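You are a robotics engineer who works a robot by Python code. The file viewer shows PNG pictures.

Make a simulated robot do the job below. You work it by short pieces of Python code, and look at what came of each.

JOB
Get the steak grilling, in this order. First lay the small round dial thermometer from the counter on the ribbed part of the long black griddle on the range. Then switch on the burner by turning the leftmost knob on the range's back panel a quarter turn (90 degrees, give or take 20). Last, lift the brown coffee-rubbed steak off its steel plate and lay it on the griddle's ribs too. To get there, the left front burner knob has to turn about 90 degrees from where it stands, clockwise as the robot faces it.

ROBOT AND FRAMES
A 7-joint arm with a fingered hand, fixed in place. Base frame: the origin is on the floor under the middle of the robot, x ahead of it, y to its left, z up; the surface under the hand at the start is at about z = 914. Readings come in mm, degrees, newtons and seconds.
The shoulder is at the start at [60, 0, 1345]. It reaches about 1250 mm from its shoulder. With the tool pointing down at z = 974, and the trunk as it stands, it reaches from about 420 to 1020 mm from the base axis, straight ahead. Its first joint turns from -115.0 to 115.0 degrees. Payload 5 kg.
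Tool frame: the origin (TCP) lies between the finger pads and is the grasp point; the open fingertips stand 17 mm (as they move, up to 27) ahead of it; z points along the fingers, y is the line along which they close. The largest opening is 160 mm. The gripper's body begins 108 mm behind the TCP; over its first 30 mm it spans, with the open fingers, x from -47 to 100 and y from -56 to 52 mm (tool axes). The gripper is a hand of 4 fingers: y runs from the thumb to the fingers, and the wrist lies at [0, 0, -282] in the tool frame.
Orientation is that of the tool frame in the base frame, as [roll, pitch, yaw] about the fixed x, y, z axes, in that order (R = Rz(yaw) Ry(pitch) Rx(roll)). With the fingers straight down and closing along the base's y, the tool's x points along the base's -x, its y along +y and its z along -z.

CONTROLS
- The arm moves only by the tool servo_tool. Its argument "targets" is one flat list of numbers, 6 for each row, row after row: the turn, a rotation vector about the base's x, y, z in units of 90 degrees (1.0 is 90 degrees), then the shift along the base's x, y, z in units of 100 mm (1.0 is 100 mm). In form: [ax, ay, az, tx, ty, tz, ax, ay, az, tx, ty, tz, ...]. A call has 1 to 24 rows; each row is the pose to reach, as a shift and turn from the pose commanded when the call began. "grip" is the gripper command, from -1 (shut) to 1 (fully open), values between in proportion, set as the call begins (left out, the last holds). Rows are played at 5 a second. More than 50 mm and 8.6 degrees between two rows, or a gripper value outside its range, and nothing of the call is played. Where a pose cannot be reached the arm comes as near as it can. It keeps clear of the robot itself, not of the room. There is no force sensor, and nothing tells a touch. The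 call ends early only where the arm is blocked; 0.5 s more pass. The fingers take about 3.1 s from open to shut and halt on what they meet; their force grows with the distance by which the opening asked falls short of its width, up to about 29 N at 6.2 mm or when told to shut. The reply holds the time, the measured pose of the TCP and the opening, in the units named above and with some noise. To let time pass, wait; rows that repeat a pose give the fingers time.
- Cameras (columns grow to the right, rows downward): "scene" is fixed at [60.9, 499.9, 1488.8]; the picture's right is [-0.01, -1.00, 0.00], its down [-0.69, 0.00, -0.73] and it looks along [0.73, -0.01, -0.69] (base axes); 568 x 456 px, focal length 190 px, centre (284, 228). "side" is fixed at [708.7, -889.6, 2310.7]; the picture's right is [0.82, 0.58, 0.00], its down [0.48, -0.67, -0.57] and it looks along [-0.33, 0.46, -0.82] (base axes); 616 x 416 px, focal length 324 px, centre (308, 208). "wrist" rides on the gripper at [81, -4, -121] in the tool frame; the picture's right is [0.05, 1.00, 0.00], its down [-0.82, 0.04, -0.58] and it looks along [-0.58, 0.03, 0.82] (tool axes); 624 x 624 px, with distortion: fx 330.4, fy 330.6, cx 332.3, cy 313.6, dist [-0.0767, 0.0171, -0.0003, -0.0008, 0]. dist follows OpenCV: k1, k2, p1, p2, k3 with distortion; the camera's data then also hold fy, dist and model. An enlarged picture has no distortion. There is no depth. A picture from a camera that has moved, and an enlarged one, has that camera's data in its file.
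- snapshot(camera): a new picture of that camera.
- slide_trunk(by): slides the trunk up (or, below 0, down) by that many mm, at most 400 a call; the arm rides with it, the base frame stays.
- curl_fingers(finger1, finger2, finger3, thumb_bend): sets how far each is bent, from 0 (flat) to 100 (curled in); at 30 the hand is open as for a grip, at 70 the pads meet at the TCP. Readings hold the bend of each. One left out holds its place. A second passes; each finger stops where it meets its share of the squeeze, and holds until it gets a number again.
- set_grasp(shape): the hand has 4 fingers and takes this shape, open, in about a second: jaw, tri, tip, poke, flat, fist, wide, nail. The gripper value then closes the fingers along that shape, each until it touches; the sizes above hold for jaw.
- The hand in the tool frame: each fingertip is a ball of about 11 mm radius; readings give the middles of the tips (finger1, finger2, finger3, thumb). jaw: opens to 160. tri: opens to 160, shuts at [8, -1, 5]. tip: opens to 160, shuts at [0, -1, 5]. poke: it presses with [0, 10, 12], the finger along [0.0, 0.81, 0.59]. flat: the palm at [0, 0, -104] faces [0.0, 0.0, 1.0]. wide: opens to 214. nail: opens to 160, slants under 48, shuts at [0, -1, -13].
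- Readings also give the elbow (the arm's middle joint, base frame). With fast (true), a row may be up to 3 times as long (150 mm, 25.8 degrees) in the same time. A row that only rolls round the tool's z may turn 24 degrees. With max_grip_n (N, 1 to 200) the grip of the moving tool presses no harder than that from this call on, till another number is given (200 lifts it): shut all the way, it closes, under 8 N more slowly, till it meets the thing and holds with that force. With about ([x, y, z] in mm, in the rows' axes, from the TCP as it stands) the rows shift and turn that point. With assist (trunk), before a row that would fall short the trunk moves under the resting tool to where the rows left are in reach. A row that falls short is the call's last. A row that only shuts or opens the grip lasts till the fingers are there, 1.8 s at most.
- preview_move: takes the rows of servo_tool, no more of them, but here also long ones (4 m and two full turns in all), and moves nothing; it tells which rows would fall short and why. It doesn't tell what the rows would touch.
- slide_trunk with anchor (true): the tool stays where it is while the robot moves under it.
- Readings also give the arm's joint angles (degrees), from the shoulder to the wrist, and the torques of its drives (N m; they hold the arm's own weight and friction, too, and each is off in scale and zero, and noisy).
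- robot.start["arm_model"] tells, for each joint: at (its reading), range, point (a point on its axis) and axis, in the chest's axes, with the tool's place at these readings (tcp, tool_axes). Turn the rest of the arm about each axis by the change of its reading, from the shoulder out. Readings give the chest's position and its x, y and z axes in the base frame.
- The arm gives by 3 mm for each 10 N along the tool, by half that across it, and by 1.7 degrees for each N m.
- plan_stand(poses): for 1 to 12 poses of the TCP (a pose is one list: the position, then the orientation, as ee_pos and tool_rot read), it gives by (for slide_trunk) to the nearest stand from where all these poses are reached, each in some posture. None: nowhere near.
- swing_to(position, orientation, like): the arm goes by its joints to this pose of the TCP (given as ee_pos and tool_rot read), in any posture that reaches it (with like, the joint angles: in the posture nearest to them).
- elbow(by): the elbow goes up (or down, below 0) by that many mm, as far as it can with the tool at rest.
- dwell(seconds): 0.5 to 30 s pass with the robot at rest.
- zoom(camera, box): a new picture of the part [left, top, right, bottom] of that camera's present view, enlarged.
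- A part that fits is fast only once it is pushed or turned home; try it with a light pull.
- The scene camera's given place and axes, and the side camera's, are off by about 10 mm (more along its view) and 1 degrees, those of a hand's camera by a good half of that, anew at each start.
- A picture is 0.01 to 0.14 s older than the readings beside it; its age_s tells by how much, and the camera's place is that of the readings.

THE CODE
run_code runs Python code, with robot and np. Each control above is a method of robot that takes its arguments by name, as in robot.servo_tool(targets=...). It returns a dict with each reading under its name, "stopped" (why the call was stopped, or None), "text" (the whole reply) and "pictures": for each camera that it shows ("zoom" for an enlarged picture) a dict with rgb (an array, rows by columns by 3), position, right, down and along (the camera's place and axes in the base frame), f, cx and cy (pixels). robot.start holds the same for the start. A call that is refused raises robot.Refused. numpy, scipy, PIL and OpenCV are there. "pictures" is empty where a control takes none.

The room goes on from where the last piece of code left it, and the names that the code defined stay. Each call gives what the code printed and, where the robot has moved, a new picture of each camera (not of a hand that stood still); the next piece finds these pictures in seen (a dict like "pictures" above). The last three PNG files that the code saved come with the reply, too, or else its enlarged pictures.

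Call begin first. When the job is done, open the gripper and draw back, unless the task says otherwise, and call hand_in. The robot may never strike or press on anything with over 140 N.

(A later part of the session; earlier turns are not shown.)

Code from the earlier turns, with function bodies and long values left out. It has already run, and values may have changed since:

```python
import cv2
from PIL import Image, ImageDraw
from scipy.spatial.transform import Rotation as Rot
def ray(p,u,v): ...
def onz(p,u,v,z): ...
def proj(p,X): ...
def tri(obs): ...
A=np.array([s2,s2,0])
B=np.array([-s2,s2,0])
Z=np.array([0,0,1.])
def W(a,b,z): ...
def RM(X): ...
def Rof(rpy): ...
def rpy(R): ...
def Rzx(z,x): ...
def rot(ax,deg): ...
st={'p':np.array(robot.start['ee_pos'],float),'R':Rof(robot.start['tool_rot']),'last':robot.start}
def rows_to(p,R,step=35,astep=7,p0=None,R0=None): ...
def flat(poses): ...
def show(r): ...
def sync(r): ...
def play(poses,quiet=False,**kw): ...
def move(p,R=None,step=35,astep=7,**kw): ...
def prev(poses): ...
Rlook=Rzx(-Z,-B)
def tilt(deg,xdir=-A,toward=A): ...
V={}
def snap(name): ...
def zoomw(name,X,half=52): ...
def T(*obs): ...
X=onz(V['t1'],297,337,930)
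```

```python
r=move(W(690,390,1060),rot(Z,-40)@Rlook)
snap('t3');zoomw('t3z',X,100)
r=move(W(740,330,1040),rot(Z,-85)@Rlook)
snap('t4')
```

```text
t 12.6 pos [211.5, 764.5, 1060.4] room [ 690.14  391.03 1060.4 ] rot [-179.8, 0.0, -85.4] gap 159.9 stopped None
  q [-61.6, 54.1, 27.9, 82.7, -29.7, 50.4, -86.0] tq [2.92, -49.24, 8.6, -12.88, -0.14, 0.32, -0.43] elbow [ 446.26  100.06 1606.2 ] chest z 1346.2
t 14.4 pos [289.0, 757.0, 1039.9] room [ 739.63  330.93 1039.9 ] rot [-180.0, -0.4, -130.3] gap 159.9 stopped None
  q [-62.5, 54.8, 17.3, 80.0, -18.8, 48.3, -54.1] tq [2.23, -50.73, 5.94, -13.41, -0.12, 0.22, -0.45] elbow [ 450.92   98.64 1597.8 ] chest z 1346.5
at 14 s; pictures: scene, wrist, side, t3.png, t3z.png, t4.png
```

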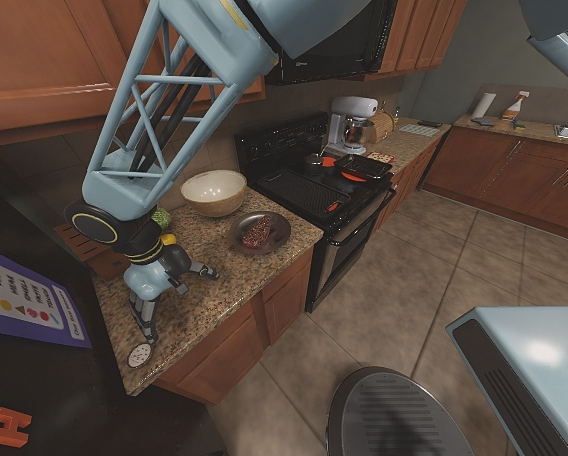

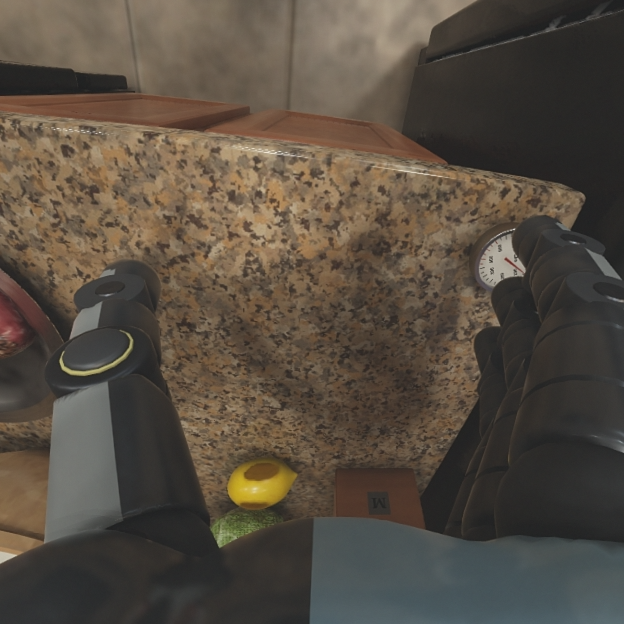

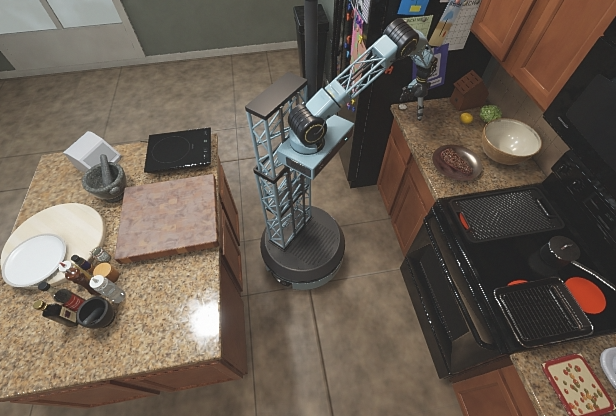

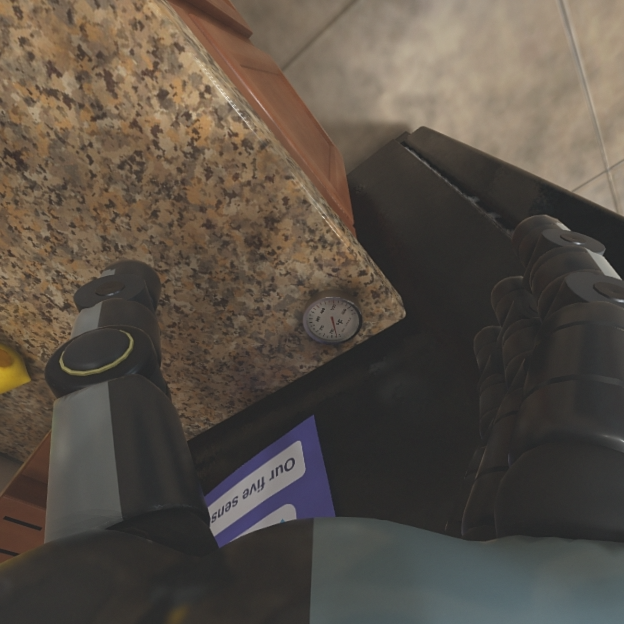

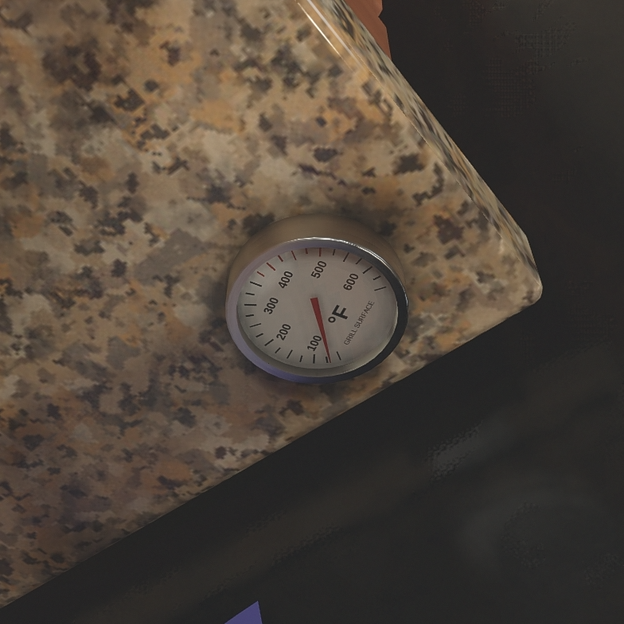

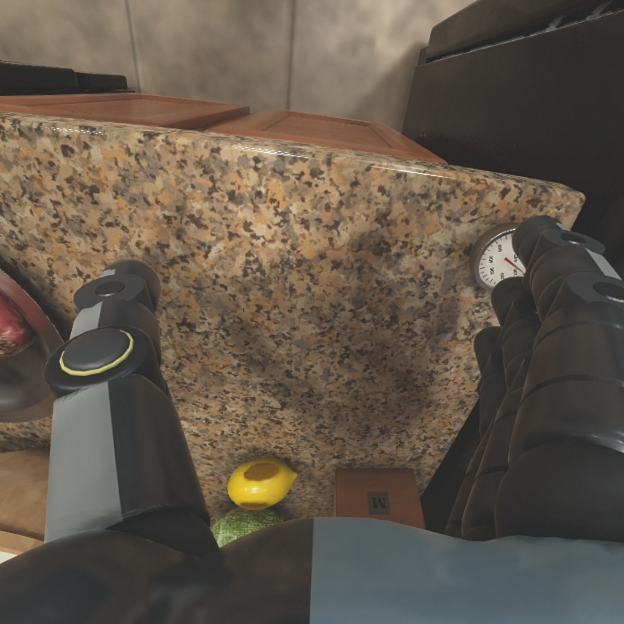

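```python
from scipy.optimize import least_squares
def projN(p,X):
    X=np.asarray(X,float)-np.array(p['position'])
    c=X@np.column_stack([p['right'],p['down'],p['along']])
    x,y=c[...,0]/c[...,2],c[...,1]/c[...,2]
    if p.get('dist') is not None:
        k1,k2,p1,p2,k3=p['dist']; r2=x*x+y*y; g=1+k1*r2+k2*r2*r2+k3*r2**3
        x,y=x*g+2*p1*x*y+p2*(r2+2*x*x), y*g+p1*(r2+2*y*y)+2*p2*x*y
    return np.stack([p['cx']+p['f']*x,p['cy']+p.get('fy',p['f'])*y],-1)
def ortho(p,a0,a1,b0,b1,z,res=1.0):
    # picture: up = +a, left = +b
    aa=np.arange(a1,a0,-res);bb=np.arange(b1,b0,-res)
    G=aa[:,None,None]*A+bb[None,:,None]*B+z*Z
    uv=projN(p,G).astype(np.float32)
    dep=(G-np.array(p['position']))@np.array(p['along'])
    cosang=dep/np.linalg.norm(G-np.array(p['position']),axis=-1)
    uv[cosang<0.55]=-100
    return cv2.remap(p['rgb'],uv[...,0],uv[...,1],cv2.INTER_CUBIC),uv
def norm_uv(p,uv):
    uv=np.asarray(uv,float).reshape(-1,1,2)
    K=np.array([[p['f'],0,p['cx']],[0,p.get('fy',p['f']),p['cy']],[0,0,1.]])
    d=p.get('dist'); d=np.zeros(5) if d is None else np.array(d,float)
    q=cv2.undistortPoints(uv,K,d)[:,0]
    return np.column_stack([q,np.ones(len(q))])
names=['w0','k1','k2','s1','t1','t2','t3','t4']
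sift=cv2.SIFT_create(contrastThreshold=0.02)
F={}
for n in names:
    im,uv=ortho(V[n],705,1300,-220,510,914,0.8)
    g=cv2.cvtColor(im,cv2.COLOR_RGB2GRAY)
    k,d=sift.detectAndCompute(g,((uv[...,0]>3)&(uv[...,0]<620)&(uv[...,1]>3)&(uv[...,1]<515)).astype(np.uint8))
    pts=np.array([x.pt for x in k],np.float32)
    src=cv2.remap(uv,pts[:,0:1],pts[:,1:2],cv2.INTER_LINEAR)[:,0]
    F[n]=(pts,d,src)
M=[]
bf=cv2.BFMatcher()
for i,n in enumerate(names):
    for m in names[i+1:]:
        mm=[x for x,y in bf.knnMatch(F[n][1],F[m][1],k=2) if x.distance<0.75*y.distance and np.linalg.norm(F[n][0][x.queryIdx]-F[m][0][x.trainIdx])<30]
        if len(mm)<12: continue
        qi=[x.queryIdx for x in mm];ti=[x.trainIdx for x in mm]
        H,inl=cv2.findHomography(F[n][0][qi],F[m][0][ti],cv2.RANSAC,1.5)
        inl=inl[:,0]>0
        if inl.sum()<12: continue
        idx=np.where(inl)[0]; idx=idx[np.random.permutation(len(idx))[:80]]
        M.append((n,m,norm_uv(V[n],F[n][2][qi][idx]),norm_uv(V[m],F[m][2][ti][idx])))
        print(n,m,inl.sum(),((F[n][0][qi]-F[m][0][ti])[inl].mean(0)*0.8))
def camRC(p): return np.column_stack([p['right'],p['down'],p['along']]),np.array(p['position'],float)
def res(x):
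    dR=Rot.from_rotvec(x[:3]*np.pi/180).as_matrix();dt=x[3:6];z=x[6]
    C={}
    for i,n in enumerate(names):
        R,c=camRC(V[n]);e=x[7+6*i:13+6*i]
        C[n]=(Rot.from_rotvec(e[:3]*np.pi/180).as_matrix()@R@dR,c+R@dt+e[3:])
    out=[]
    for n,m,a,b in M:
        P=[]
        for k,q in((n,a),(m,b)):
            R,c=C[k];d=q@R.T;P.append(c+d*((z-c[2])/d[:,2:3]))
        out.append((P[0]-P[1])[:,:2].ravel()/0.5)
    e=x[7:].reshape(-1,6)
    out+= [(e[:,:3]/0.1).ravel(),(e[:,3:]/0.5).ravel(),x[:3]/0.7,x[3:6]/5,[(x[6]-914)/3]]
    return np.concatenate(out)
x0=np.zeros(7+6*len(names));x0[6]=914
sol=least_squares(res,x0,loss='soft_l1')
print(sol.x[:7],np.sqrt(np.mean(res(sol.x)**2)));print(sol.x[7:].reshape(-1,6))
print('sd',np.sqrt(np.diag(np.linalg.inv(sol.jac.T@sol.jac)))[:7])
```

```text
w0 k1 192 [-3.19  6.24]
w0 k2 183 [-1.22  5.33]
w0 s1 605 [2.38 4.58]
k1 k2 381 [ 2.62 -1.54]
k1 s1 330 [ 5.59 -1.34]
k2 s1 575 [3.25 0.39]
s1 t1 709 [8.14 4.26]
s1 t2 72 [9.21 5.44]
s1 t3 396 [7.89 3.54]
s1 t4 895 [6.68 2.11]
t1 t2 690 [0.8  1.12]
t1 t3 1458 [-0.34 -0.55]
t1 t4 1780 [-1.14 -3.07]
t2 t3 652 [-0.98 -2.02]
t2 t4 807 [-1.93 -4.9 ]
t3 t4 1373 [-0.75 -2.55]
[  0.06   0.1    0.52   0.64   2.7   -4.91 914.35] 0.8676139224824873
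[[-0.15 -0.15 -0.03 -1.    0.92 -0.18]
 [-0.09  0.02 -0.01  0.52 -0.36 -0.35]
 [-0.14 -0.06 -0.09 -0.38  0.35  0.91]
 [ 0.01 -0.08  0.05  0.51  0.07 -0.26]
 [-0.08 -0.02 -0.01 -0.06 -0.27  1.77]
 [-0.08  0.05  0.03 -0.58  0.14 -0.27]
 [-0.02  0.1   0.02  0.02 -0.15  0.31]
 [ 0.06  0.12 -0.1   1.06 -0.3  -0.32]]
sd [0.06 0.08 0.08 0.44 1.09 1.21 1.58]
at 14 s; pictures: none, as the robot has not moved
```

```python
cal=sol.x[:6].copy()
def fix(p):
    if p.get('fixed'): return p
    R,c=camRC(p);R2=R@Rot.from_rotvec(cal[:3]*np.pi/180).as_matrix()
    q=dict(p);q.update(position=c+R@cal[3:6],right=R2[:,0],down=R2[:,1],along=R2[:,2],fixed=True);return q
for n in V: V[n]=fix(V[n])
def snap(name,save=True):
    p=fix(robot.snapshot(camera='wrist')['pictures']['wrist']); V[name]=p
    if save: Image.fromarray(p['rgb']).save(f'{name}.png')
    return p
def zoomw(name,X,half=52):
    p=fix(robot.snapshot(camera='wrist')['pictures']['wrist'])
    u,v=proj(p,X)
    u=min(max(u,half),624-half);v=min(max(v,half),624-half)
    z=fix(robot.zoom(camera='wrist',box=[int(u-half),int(v-half),int(u+half),int(v+half)])['pictures']['zoom'])
    V[name]=z; Image.fromarray(z['rgb']).save(f'{name}.png'); return z
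print('needle tail',T(('t1z',319,297),('t2z',313,308),('t3z',314,298)))
print('needle tip',T(('t1z',281,359),('t2z',274,375),('t3z',329,362),))
for n,pts in (('t2z',[(206,320),(403,320),(305,235),(305,405)]),('t3z',[(225,310),(409,310),(317,237),(317,384)]),('t1z',[(211,308),(411,312),(311,234),(311,387)])):
    for z in (928,932):
        P=np.array([RM(onz(V[n],*q,z)) for q in pts]);print(n,z,P.mean(0),np.linalg.norm(P[0]-P[1]),np.linalg.norm(P[2]-P[3]))
print('base near edge',RM(onz(V['t1z'],312,204,914)),RM(onz(V['t2z'],308,213,914)))
print('poster corner',T(('t1',234,390),('t2',227,363),('t3',314,415)))
print('counter corner',T(('t1z',497,405),('t2z',474,432),('t3z',541,298)))
print('mark top',T(('k1z',389,352),('k2z',323,362)))
print('OFF',T(('k1z',382,393),('k2z',347.5,401)))
print('5',T(('k1z',310,310),('k2z',282.5,322.5)))
def grid(im,a0,a1,b0,b1,res,step=50):
    I=Image.fromarray(im);d=ImageDraw.Draw(I)
    for a in range(int(np.ceil(a0/step)*step),int(a1),step):
        y=(a1-a)/res;d.line([(0,y),(12,y)],fill=(0,255,0));d.text((14,y-5),str(a),fill=(0,255,0))
        for b in range(int(np.ceil(b0/step)*step),int(b1),step):
            x=(b1-b)/res;d.line([(x-3,y),(x+3,y)],fill=(0,255,255));d.line([(x,y-3),(x,y+3)],fill=(0,255,255))
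    for b in range(int(np.ceil(b0/step)*step),int(b1),step):
        x=(b1-b)/res;d.text((x-10,2),str(b),fill=(0,255,0))
    return I
def bright(im,g=0.6): return (255*(im/255.)**g).astype(np.uint8)
ims=[np.array(grid(bright(ortho(V[n],660,1300,-620,-200,928,1)[0]),660,1300,-620,-200,1)) for n in ('w0','k1','k2')]
Image.fromarray(np.hstack(ims)).save('o.png')
```

```text
needle tail (array([753.34, 475.01, 927.55]), [0.4, 0.3, 0.2])
needle tip (array([764.71, 497.8 , 929.03]), [0.4, 0.4, 0.2])
t2z 928 [755.92 479.86 928.  ] 58.12764759233899 57.90243744669605
t2z 932 [755.81 477.53 932.  ] 57.23258784797983 57.01084552778196
t3z 928 [755.95 479.77 928.  ] 58.32222415995395 58.122530943148966
t3z 932 [754.15 477.41 932.  ] 57.42102440179376 57.22441686084031
t1z 928 [755.25 479.98 928.  ] 57.90845140332276 57.3155242121911
t1z 932 [754.86 476.7  932.  ] 57.20261027636596 56.61691022370296
base near edge [755.72 451.59 914.  ] [755.91 451.32 914.  ]
poster corner (array([838.45, 552.63, 955.68]), [0.6, 0.5, 0.1])
counter corner (array([698.99, 526.55, 915.94]), [1.1, 0.2, 0.9])
mark top (array([1218.28, -311.01, 1131.08]), [0.9, 0.9])
OFF (array([1243.75, -310.25, 1141.31]), [1.0, 1.0])
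5 (array([1244.18, -338.66, 1107.83]), [1.0, 1.0])
at 14 s; pictures: o.png
```

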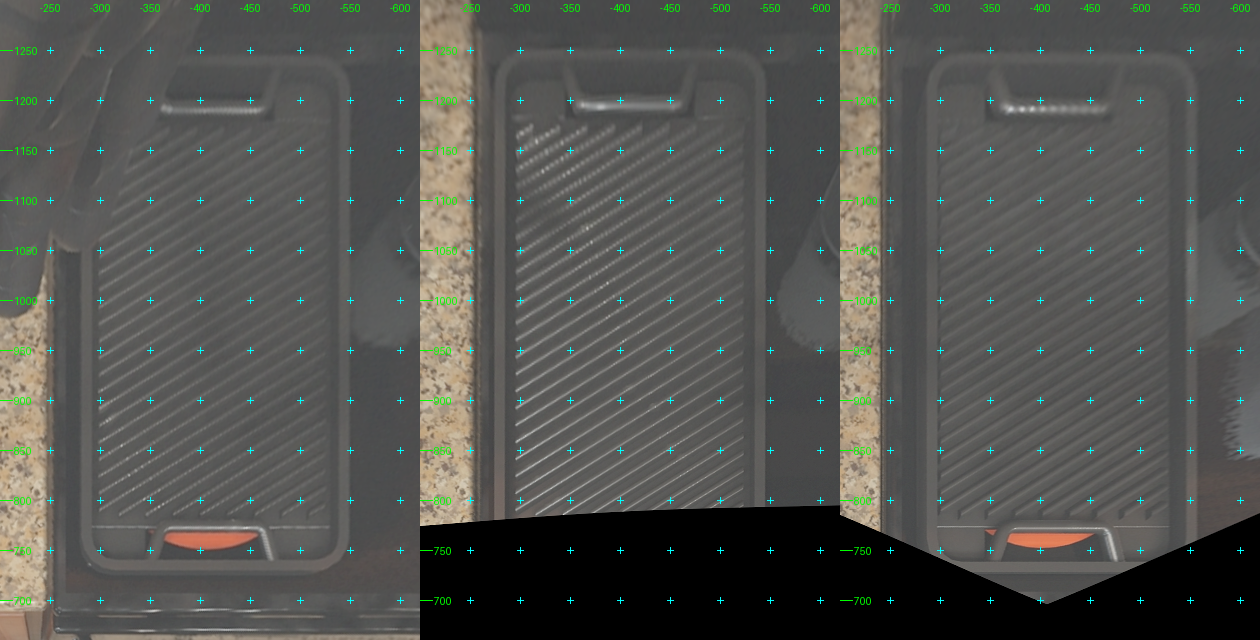

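```python
Rt=tilt(10,xdir=-B,toward=B)
r=move(W(750,400,1030),Rt)
r=robot.set_grasp(shape='tip');print(r['finger_gap'],r['bend'],r['fingertips'])
for g in (0.2,-0.05,-0.28,0.05):
    r=robot.servo_tool(targets=[0]*6,grip=g);r=robot.dwell(seconds=0.5);print(g,r['finger_gap'],r['bend'],r['fingertips'])
```

```text
t 17.4 pos [246.6, 813.8, 1030.2] room [ 749.82  401.07 1030.2 ] rot [179.8, 9.8, -45.1] gap 159.9 stopped None
  q [-51.4, 63.9, 40.9, 75.6, -37.1, 49.0, -128.8] tq [2.59, -52.04, 12.41, -10.62, 0.16, 0.04, -0.41] elbow [ 497.66   38.75 1536.7 ] chest z 1346.5
159.9 [2.0, 30.0, 2.0, 27.0] [[30.3, 123.7, -14.0], [0.0, 89.6, 6.2], [-30.1, 123.9, -14.0], [0.0, -93.5, 4.3]]
0.2 96.0 [6.0, 46.0, 7.0, 46.0] [[30.1, 118.6, -9.2], [0.0, 57.5, 5.5], [-30.0, 115.8, -7.6], [0.1, -60.6, 4.6]]
-0.05 75.8 [1.0, 51.0, 1.0, 51.0] [[30.3, 125.0, -15.4], [0.7, 48.3, 6.6], [-29.6, 124.5, -14.9], [-0.3, -50.7, 3.9]]
-0.28 58.1 [1.0, 56.0, 1.0, 55.0] [[30.3, 125.0, -15.4], [-0.1, 39.5, 6.1], [-29.6, 124.5, -14.9], [-0.1, -40.5, 4.5]]
0.05 82.5 [1.0, 49.0, 1.0, 50.0] [[30.3, 125.0, -15.4], [-0.4, 51.7, 5.8], [-29.6, 124.5, -14.9], [0.0, -53.5, 3.9]]
at 26 s; pictures: scene, wrist, side
```

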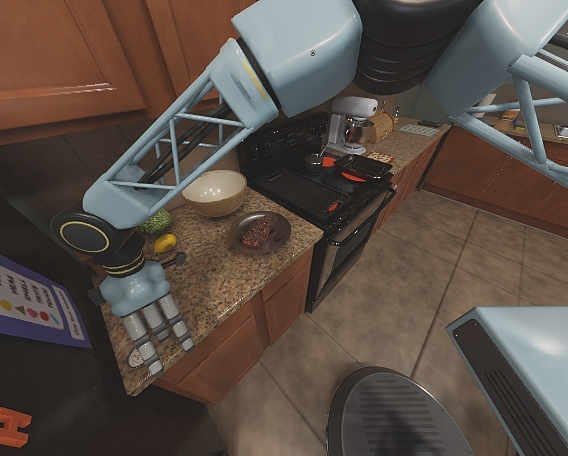

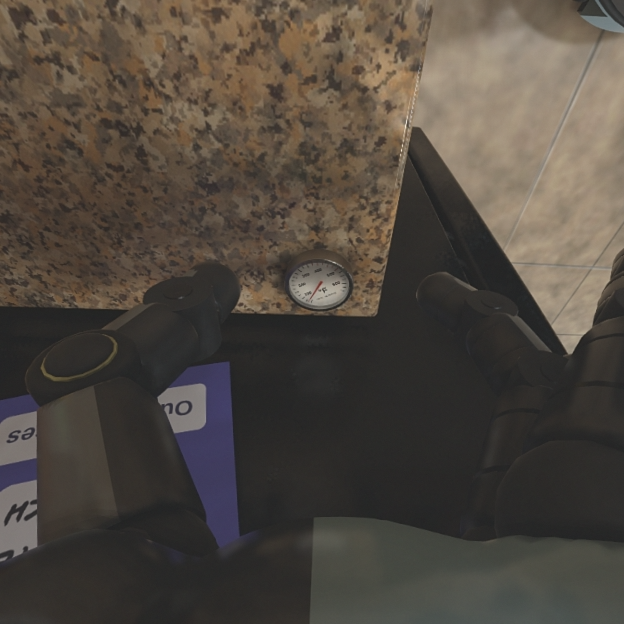

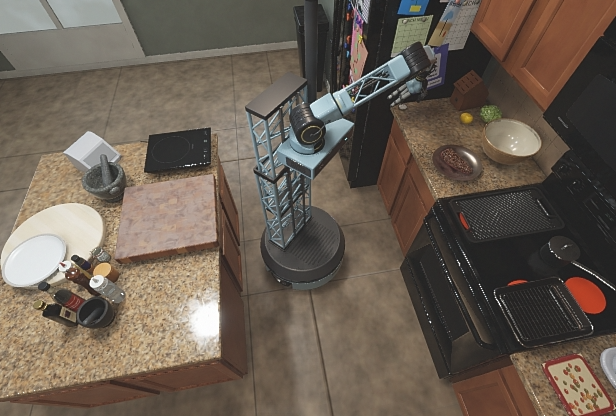

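```python
def tips(r=None):
    r=st['last'] if r is None else r
    R=Rof(r['tool_rot']);p=np.array(r['ee_pos'])
    return np.array([RM(p+R@np.array(t)) for t in r['fingertips']])
Rt=tilt(10,xdir=-B,toward=B)@rot([1,0,0],-1.0)
mid=np.array([0,-0.6,5.2])
def tcp_for(X,R,off): return X-R@off
print([RM(Rt@np.array(t)) for t in ([0,39.5,6.1],[0,-40.5,4.3])])
Cth=W(755.8,480,925.8)
r=move(tcp_for(Cth+Z*60,Rt,mid),Rt,step=25)
r=move(tcp_for(Cth+Z*22,Rt,mid),Rt,step=15)
print(tips())
p=snap('t5',False);z=zoomw('t5z',Cth,130)
I=Image.fromarray(z['rgb']);d=ImageDraw.Draw(I)
for t in tips()[[1,3]]:
    u,v=proj(z,W(*t));d.ellipse([u-3,v-3,u+3,v+3],fill=(0,255,0))
    rr=11*z['f']/np.linalg.norm(W(*t)-z['position']);d.ellipse([u-rr,v-rr,u+rr,v+rr],outline=(0,255,0))
for k in range(0,360,10):
    u,v=proj(z,W(755.8+29*np.cos(np.radians(k)),480+29*np.sin(np.radians(k)),928));d.ellipse([u-1,v-1,u+1,v+1],fill=(0,255,255))
I.save('t5z.png')
```

```text
[array([-39.6 ,   0.94,  -5.33]), array([40.42,  0.87, -4.93])]
t 27.4 pos [194.2, 872.6, 991.5] room [754.34 479.7  991.5 ] rot [178.7, 9.9, -45.4] gap 82.6 stopped None
  q [-59.3, 71.4, 40.3, 63.2, -36.9, 52.7, -128.2] tq [2.38, -55.2, 12.01, -11.76, 0.09, 0.15, -0.35] elbow [ 502.54  106.42 1472.5 ] chest z 1346.5
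t 28.5 pos [194.9, 872.8, 952.0] room [754.98 479.35 952.  ] rot [178.8, 9.9, -45.3] gap 82.6 stopped None
  q [-59.8, 74.1, 39.4, 62.3, -37.7, 50.5, -128.4] tq [2.69, -55.16, 11.94, -10.4, 0.09, 0.0, -0.28] elbow [ 507.49  108.82 1451.4 ] chest z 1346.5
[[630.16 447.05 964.54]
 [703.17 480.82 947.42]
 [630.96 506.15 974.33]
 [808.39 479.93 947.06]]
at 29 s; pictures: scene, wrist, side, t5z.png
```

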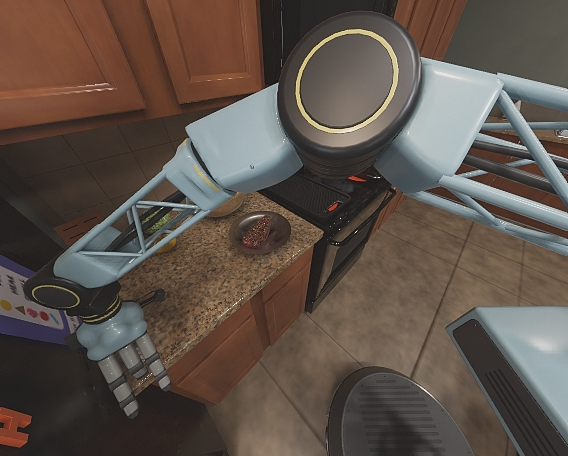

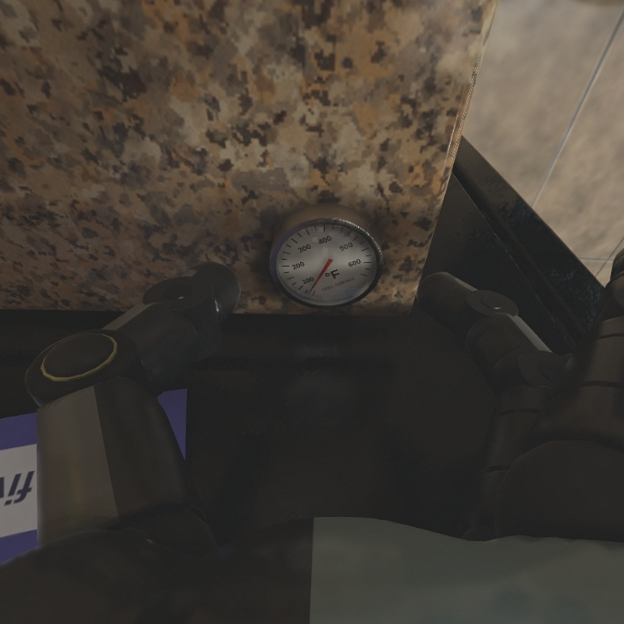

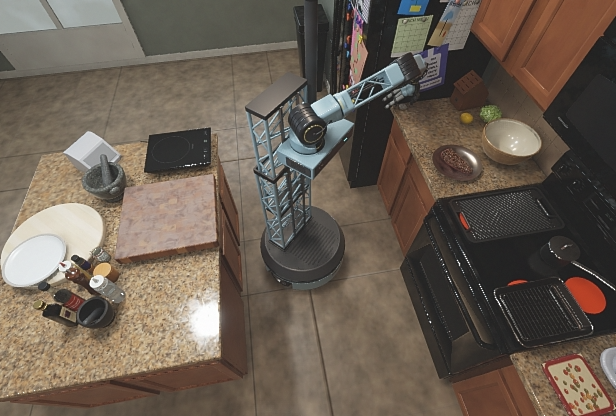

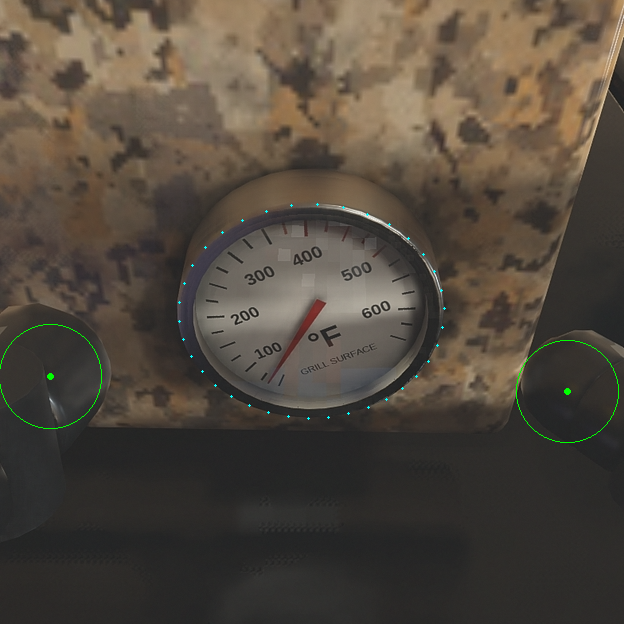

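```python
Cth=W(755.6,480.3,926.3)
r=move(tcp_for(Cth+Z*4,Rt,mid),Rt,step=8);print(tips()[[1,3]])
r=move(tcp_for(Cth,Rt,mid),Rt,step=3);print(tips()[[1,3]])
for i in range(3):
    r=robot.dwell(seconds=0.5);print(tips(r)[[1,3]].ravel(),r['joint torques'])
z=zoomw('t6z',Cth,150)
```

```text
t 29.6 pos [194.8, 872.2, 936.1] room [754.48 478.99 936.1 ] rot [178.8, 9.9, -45.3] gap 82.6 stopped None
  q [-60.1, 75.5, 39.0, 61.4, -37.9, 49.9, -128.6] tq [1.69, -55.5, 11.48, -10.74, 0.18, 0.17, -0.49] elbow [ 510.04  112.5  1438.5 ] chest z 1346.5
[[702.68 480.47 931.52]
 [807.89 479.58 931.16]]
t 30.2 pos [194.3, 873.3, 934.1] room [754.91 480.13 934.1 ] rot [178.9, 9.9, -45.3] gap 82.5 stopped None
  q [-60.2, 75.6, 38.9, 61.5, -38.1, 49.6, -128.5] tq [2.71, -53.9, 10.9, -10.08, 0.12, 0.37, -0.28] elbow [ 510.18  112.64 1438.1 ] chest z 1346.6
[[703.11 481.62 929.43]
 [808.33 480.69 929.25]]
[702.77 481.58 929.45 807.98 480.62 929.44] [2.85, -53.06, 10.28, -9.89, -0.09, 0.15, -0.3]
[702.71 481.52 929.46 807.92 480.54 929.63] [2.77, -52.8, 10.8, -10.54, 0.03, 0.22, -0.36]
[702.71 481.52 929.46 807.92 480.54 929.63] [2.94, -53.12, 10.33, -10.36, 0.05, 0.11, -0.32]
at 32 s; pictures: scene, wrist, side, t6z.png
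```

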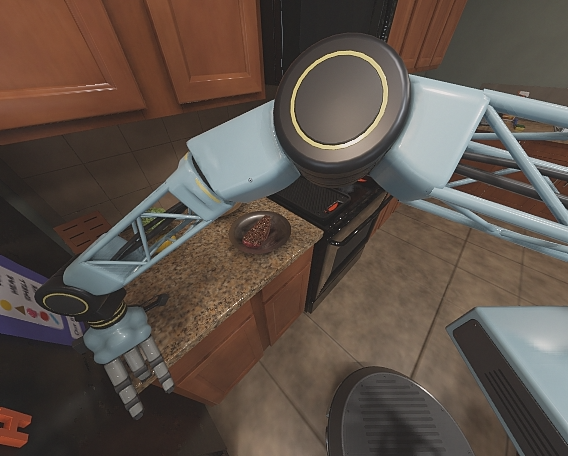

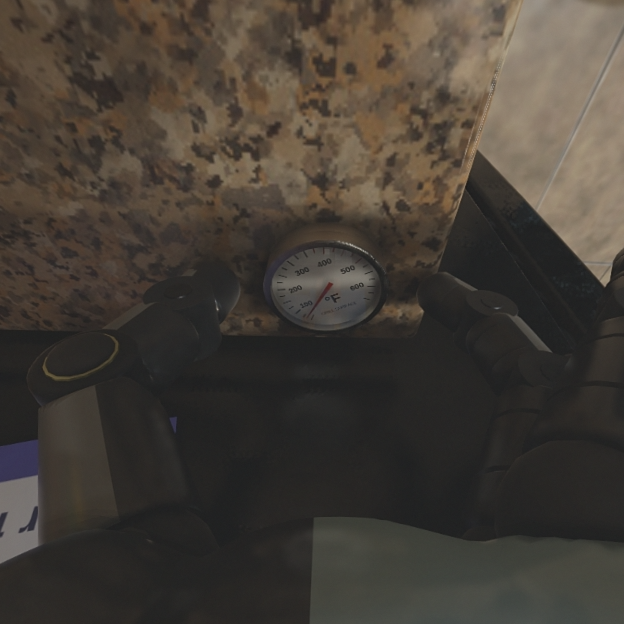

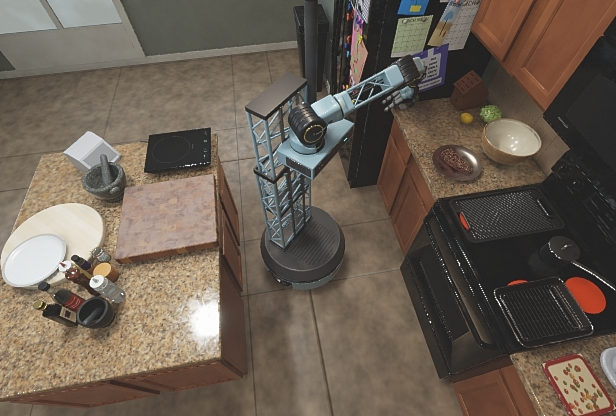

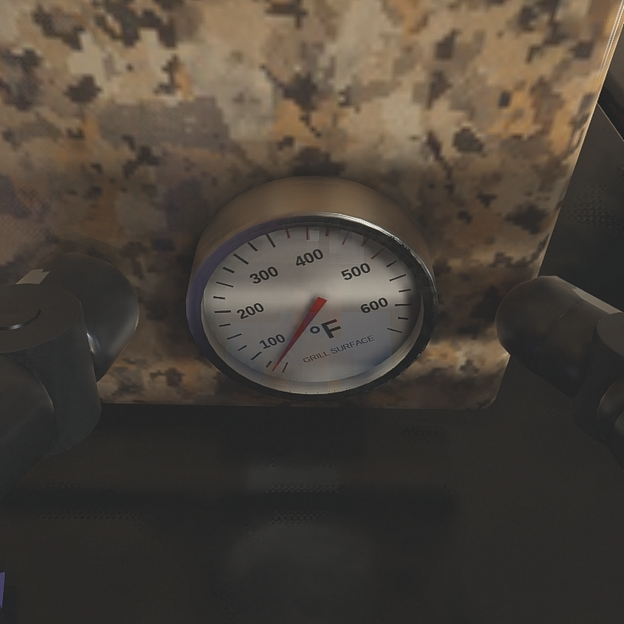

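```python
def locate(p,ref='t2',box=(705,900,300,520)):
    ims=[]
    for q in (V[ref],p):
        im,uv=ortho(q,*box,914.3,0.5)
        k,d=sift.detectAndCompute(cv2.cvtColor(im,cv2.COLOR_RGB2GRAY),((uv[...,0]>3)&(uv[...,0]<620)&(uv[...,1]>3)&(uv[...,1]<515)).astype(np.uint8))
        ims.append((np.array([x.pt for x in k],np.float32),d))
    mm=[x for x,y in bf.knnMatch(ims[0][1],ims[1][1],k=2) if x.distance<0.75*y.distance and np.linalg.norm(ims[0][0][x.queryIdx]-ims[1][0][x.trainIdx])<30]
    a=ims[0][0][[x.queryIdx for x in mm]];b=ims[1][0][[x.trainIdx for x in mm]]
    H,inl=cv2.estimateAffinePartial2D(b,a,ransacReprojThreshold=2)
    s=np.hypot(H[0,0],H[0,1]);h=p['position'][2]-914.3
    return int(inl.sum()),round(s,4),round(h*(s-1),2)
p=snap('t6',False)
for ref in ('t2','t3','t4'): print(locate(p,ref),locate(V['t5'],ref))
for dz in (2,4,2,0):
    r=move(tcp_for(Cth+Z*dz,Rt,mid),Rt,quiet=True);r=robot.dwell(seconds=0.5)
    print(dz,st['p'][2],r['ee_pos'][2],r['joint torques'],r['fingertips'][1],r['fingertips'][3])
```

```text
(302, np.float64(1.0084), np.float64(1.09)) (358, np.float64(1.0062), np.float64(0.93))
(266, np.float64(1.0065), np.float64(0.84)) (305, np.float64(1.0044), np.float64(0.66))
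(319, np.float64(1.0063), np.float64(0.82)) (373, np.float64(1.0044), np.float64(0.65))
2 933.4305327216122 933.6 [2.18, -55.16, 12.09, -10.86, 0.19, 0.19, -0.43] [-0.4, 51.7, 5.8] [-0.1, -55.2, 4.3]
4 935.4305327216122 937.2 [2.34, -54.74, 11.74, -10.68, 0.21, 0.08, -0.31] [-0.4, 51.7, 5.8] [-0.1, -55.2, 4.3]
2 933.4305327216122 934.1 [2.15, -55.62, 12.18, -10.92, 0.2, 0.1, -0.37] [-0.4, 51.7, 5.8] [-0.1, -55.2, 4.3]
0 931.4305327216122 932.8 [2.47, -52.41, 10.21, -9.39, 0.07, 0.37, -0.2] [-0.4, 51.7, 5.8] [-0.1, -55.2, 4.3]
at 36 s; pictures: scene, wrist, side
```

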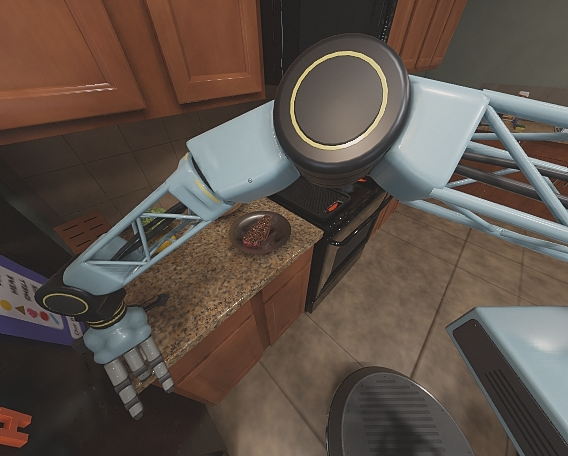

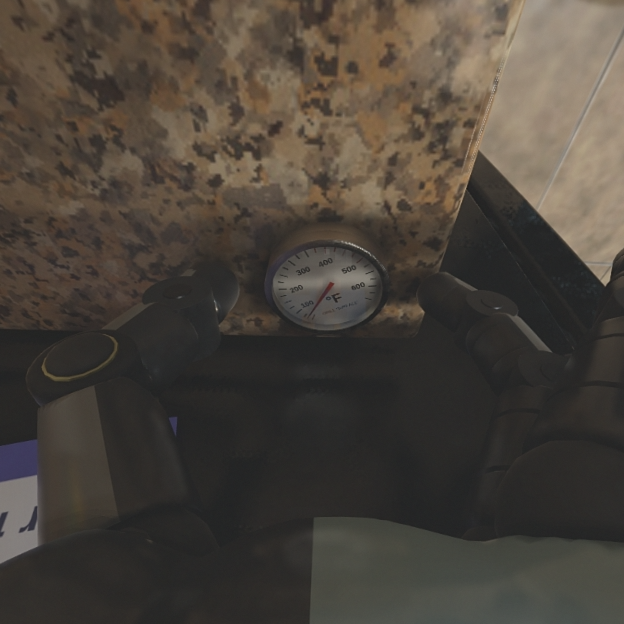

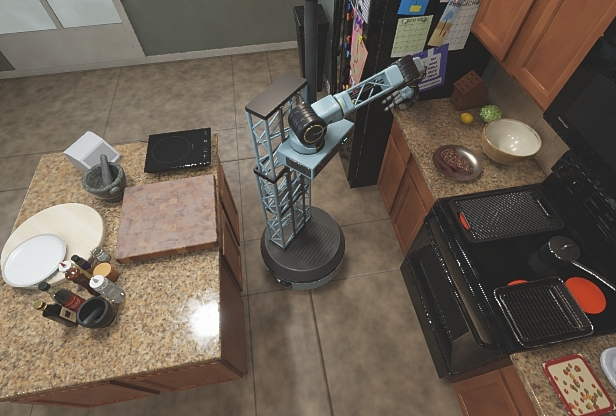

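```python
Rt=tilt(10,xdir=-B,toward=B)
pg=tcp_for(Cth,Rt,mid);pg[2]=932.2
r=move(pg+Z*2,Rt);r=move(pg,Rt);print(tips()[[1,3]])
r=robot.servo_tool(targets=[0]*6*8,grip=-1,max_grip_n=7);show(r);print(r['fingertips'])
r=robot.dwell(seconds=1.0);show(r);print(r['fingertips'],r['bend'])
z=zoomw('t7z',Cth,150)
```

```text
t 36.5 pos [191.8, 874.1, 934.0] room [753.71 482.46 934.  ] rot [-180.0, 10.0, -45.0] gap 83.8 stopped None
  q [-60.4, 75.0, 38.3, 62.5, -38.6, 48.3, -127.6] tq [2.74, -53.86, 12.33, -10.9, 0.25, 0.09, -0.46] elbow [ 508.69  116.25 1444.2 ] chest z 1345.0
t 37.1 pos [193.6, 872.8, 934.0] room [754.06 480.27 934.  ] rot [179.7, 9.9, -45.2] gap 83.9 stopped None
  q [-60.4, 75.2, 38.4, 62.3, -38.5, 48.5, -127.8] tq [3.18, -53.03, 11.42, -10.33, 0.07, 0.28, -0.53] elbow [ 509.19  112.92 1441.1 ] chest z 1345.1
[[701.83 481.76 928.21]
 [809.24 480.96 929.5 ]]
t 39.2 pos [193.8, 872.3, 934.3] room [753.85 479.77 934.3 ] rot [179.9, 10.1, -45.2] gap 53.3 stopped None
  q [-60.4, 75.0, 38.3, 62.7, -38.7, 48.1, -127.6] tq [1.97, -52.83, 11.21, -8.65, 0.32, 0.37, -0.27] elbow [ 505.23  114.06 1442.8 ] chest z 1345.1
[[30.3, 117.0, -9.2], [0.3, 35.2, 5.4], [-29.9, 117.3, -8.6], [0.3, -40.8, 4.8]]
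t 40.2 pos [193.8, 872.3, 934.4] room [753.85 479.77 934.4 ] rot [179.9, 10.1, -45.2] gap 52.3 stopped None
  q [-60.4, 75.0, 38.3, 62.7, -38.7, 48.1, -127.6] tq [1.71, -52.74, 11.51, -8.96, 0.36, 0.46, -0.33] elbow [ 511.17  113.49 1440.7 ] chest z 1345.1
[[29.5, 100.5, 3.7], [0.3, 35.2, 5.4], [-29.5, 99.1, 2.8], [0.3, -40.8, 4.8]] [23.0, 58.0, 23.0, 56.0]
at 40 s; pictures: scene, wrist, side, t7z.png
```

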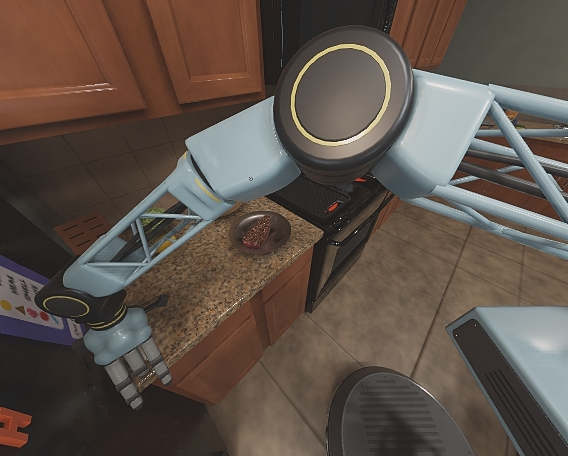

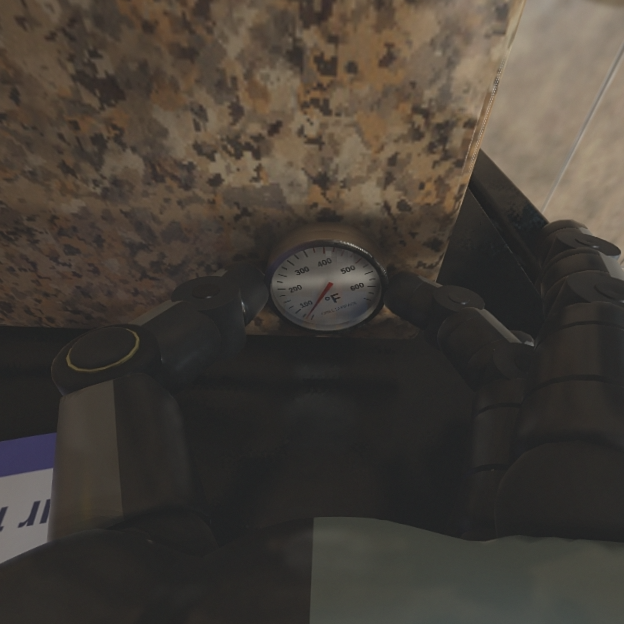

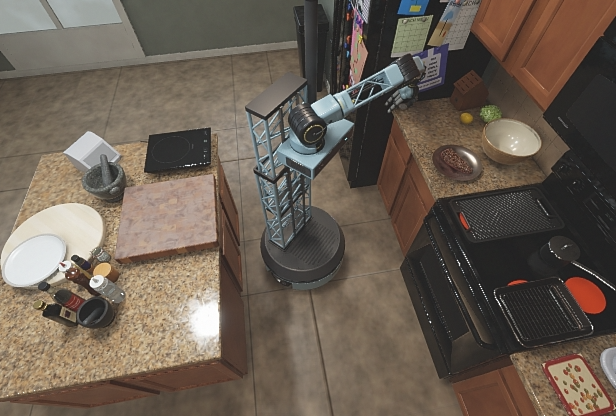

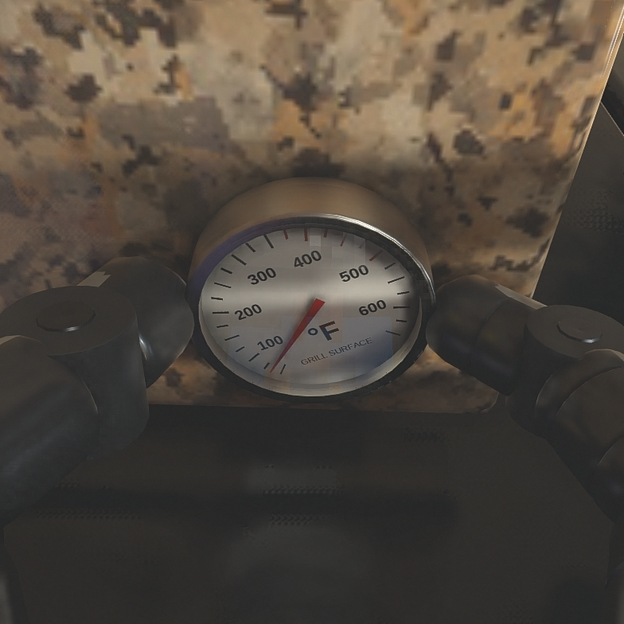

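```python
r=move(pg+Z*14,Rt,step=3);print(r['fingertips'],r['bend'])
r=robot.dwell(seconds=1.0);print(r['finger_gap'],r['fingertips'],r['bend'])
z=zoomw('t8z',Cth+Z*12,150)
```

```text
t 41.8 pos [194.1, 872.2, 947.7] room [753.99 479.49 947.7 ] rot [179.9, 10.0, -45.2] gap 52.0 stopped None
  q [-60.1, 73.9, 38.7, 63.1, -38.3, 49.0, -127.6] tq [2.18, -55.53, 11.95, -11.3, 0.32, 0.14, -0.47] elbow [ 510.25  112.01 1453.9 ] chest z 1345.1
[[29.5, 100.5, 3.7], [-0.4, 37.3, 5.8], [-29.5, 99.1, 2.8], [-0.1, -39.0, 4.3]] [23.0, 57.0, 23.0, 56.0]
52.0 [[29.5, 100.5, 3.7], [-0.4, 37.3, 5.8], [-29.5, 99.1, 2.8], [-0.1, -39.0, 4.3]] [23.0, 57.0, 23.0, 56.0]
at 43 s; pictures: scene, wrist, side, t8z.png
```

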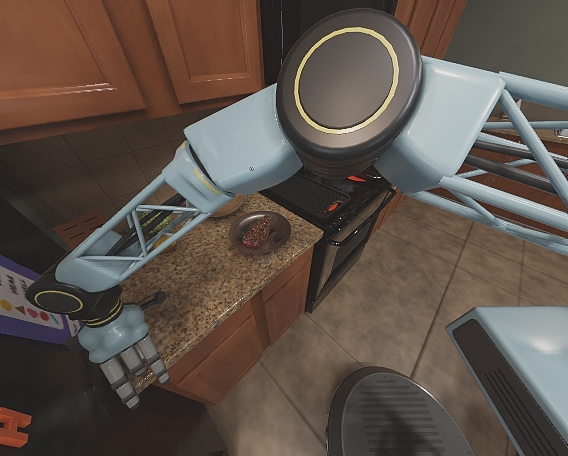

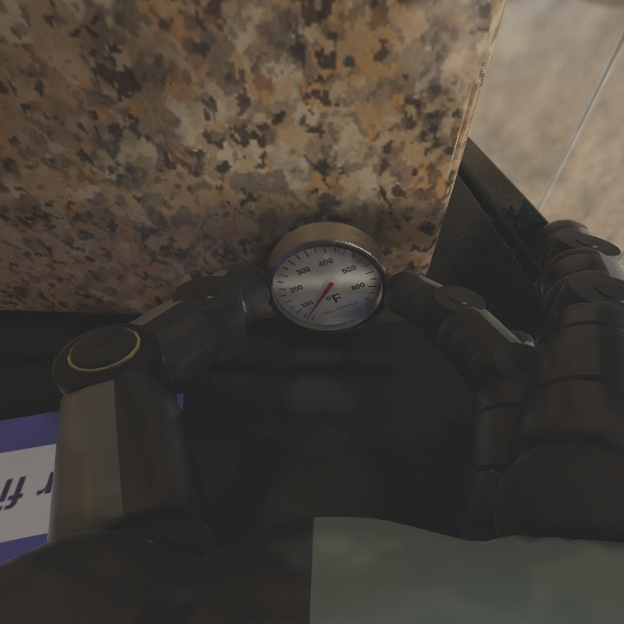

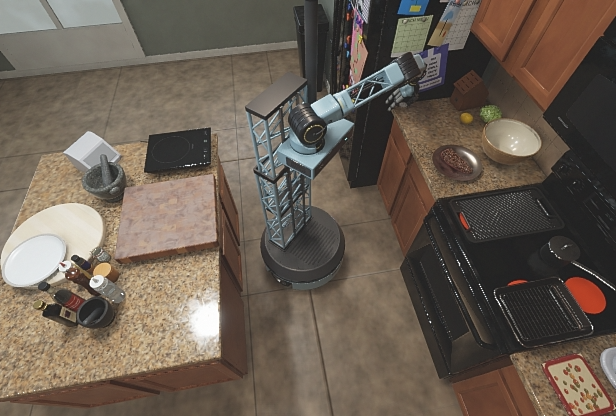

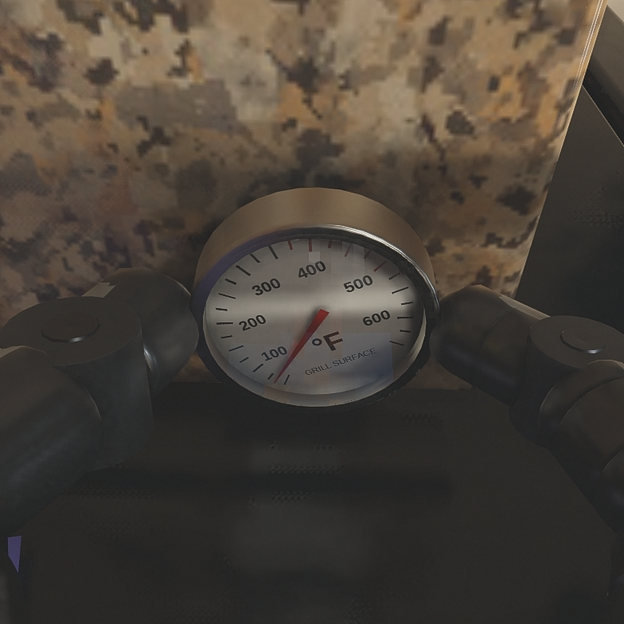

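```python
r=move(W(765,470,985),Rt,step=10)
r=move(W(770,330,1010),Rt,step=20)
r=move(W(765,60,1020),rot(Z,-80)@Rt,step=22,astep=6);print(r['fingertips'])
```

```text
t 44.3 pos [208.3, 873.4, 983.9] room [764.88 470.3  983.9 ] rot [179.9, 10.0, -45.2] gap 52.0 stopped None
  q [-58.7, 71.5, 39.7, 63.5, -37.4, 51.3, -128.7] tq [1.76, -55.02, 11.99, -11.47, 0.15, 0.16, -0.45] elbow [ 507.07  101.05 1471.8 ] chest z 1345.1
t 47.0 pos [311.4, 777.3, 1011.4] room [ 769.83  329.44 1011.4 ] rot [179.9, 10.0, -45.2] gap 52.0 stopped None
  q [-45.6, 64.2, 40.6, 78.4, -37.5, 46.9, -133.2] tq [2.63, -50.69, 13.26, -10.7, 0.26, 0.11, -0.43] elbow [ 506.08  -10.54 1533.3 ] chest z 1345.1
t 50.2 pos [498.9, 581.8, 1021.6] room [ 764.17   58.62 1021.6 ] rot [179.9, 9.8, -125.2] gap 52.2 stopped None
  q [-42.6, 47.0, 13.8, 100.3, -22.1, 25.2, -74.3] tq [1.47, -45.97, 4.45, -10.92, -0.11, -0.1, -0.34] elbow [ 436.14  -49.78 1653.7 ] chest z 1343.2
[[29.5, 100.5, 3.7], [0.5, 35.3, 6.4], [-29.5, 99.1, 2.8], [-0.1, -39.0, 4.3]]
at 50 s; pictures: scene, wrist, side
```

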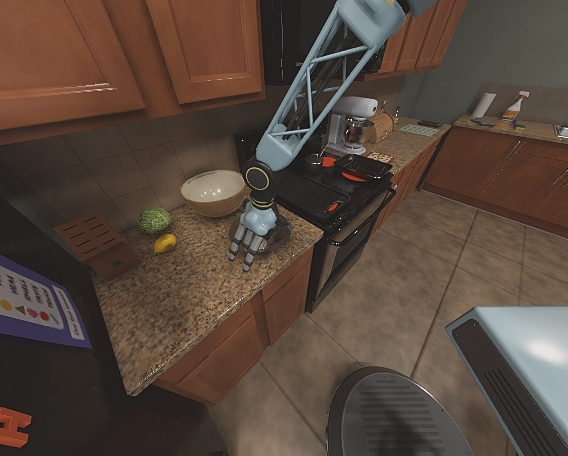

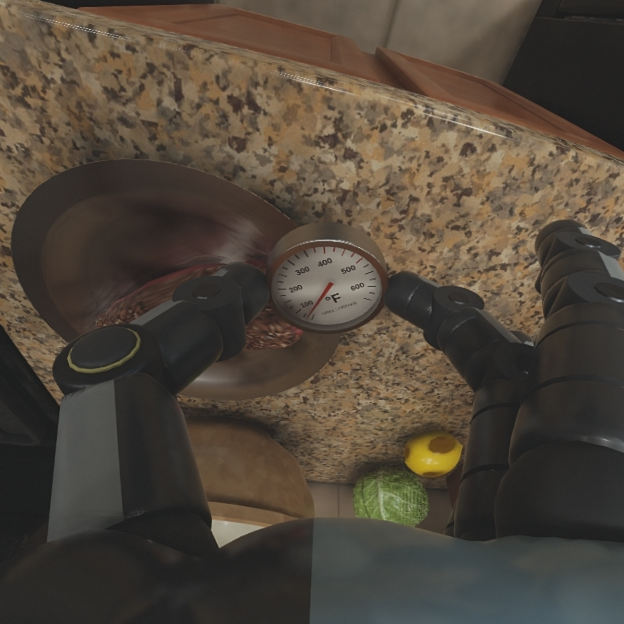

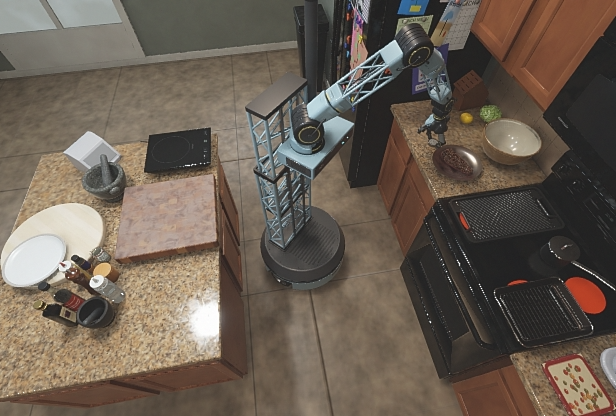

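```python
snap('s2',False)
r=move(W(790,-200,1020),rot(Z,-130)@Rt,step=22,astep=6)
snap('g1',False)
Rp=rot(Z,-180)@Rt
r=move(W(840,-360,1020),Rp,step=22,astep=6)
snap('g2',False)
r=move(W(850,-472,985),Rp,step=15,astep=6);print(r['fingertips'])
snap('g3',False)
ims=[np.array(grid(bright(ortho(V[n],700,1000,-600,-260,930,0.7)[0]),700,1000,-600,-260,0.7)) for n in ('g1','g2','g3')]
Image.fromarray(np.hstack(ims)).save('o.png')
```

```text
t 53.1 pos [699.1, 417.1, 1019.7] room [ 789.27 -199.4  1019.7 ] rot [179.9, 9.8, -175.0] gap 52.2 stopped None
  q [-34.4, 49.3, 0.6, 93.3, -10.7, 29.2, -51.3] tq [2.85, -48.24, -0.32, -12.67, -0.32, -0.21, -0.37] elbow [ 445.12 -117.73 1639.  ] chest z 1343.2
t 55.3 pos [848.3, 338.2, 1020.1] room [ 838.98 -360.7  1020.1 ] rot [-179.9, 10.0, 134.7] gap 52.2 stopped None
  q [-33.6, 61.2, -13.5, 68.5, 3.2, 48.0, -19.5] tq [2.7, -54.83, -4.07, -15.44, -0.53, -0.04, -0.38] elbow [ 488.4  -145.59 1547.6 ] chest z 1345.9
t 57.5 pos [934.9, 264.9, 984.7] room [ 848.39 -473.76  984.7 ] rot [179.9, 10.0, 134.9] gap 52.2 stopped None
  q [-24.9, 70.0, -12.1, 53.8, 2.9, 52.5, -25.4] tq [2.03, -58.18, -3.5, -16.13, -0.47, -0.13, -0.4] elbow [ 492.43 -214.68 1475.7 ] chest z 1345.9
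[[29.5, 100.5, 3.7], [0.5, 35.3, 6.4], [-29.5, 99.1, 2.8], [-0.1, -39.0, 4.3]]
at 58 s; pictures: scene, wrist, side, o.png
```

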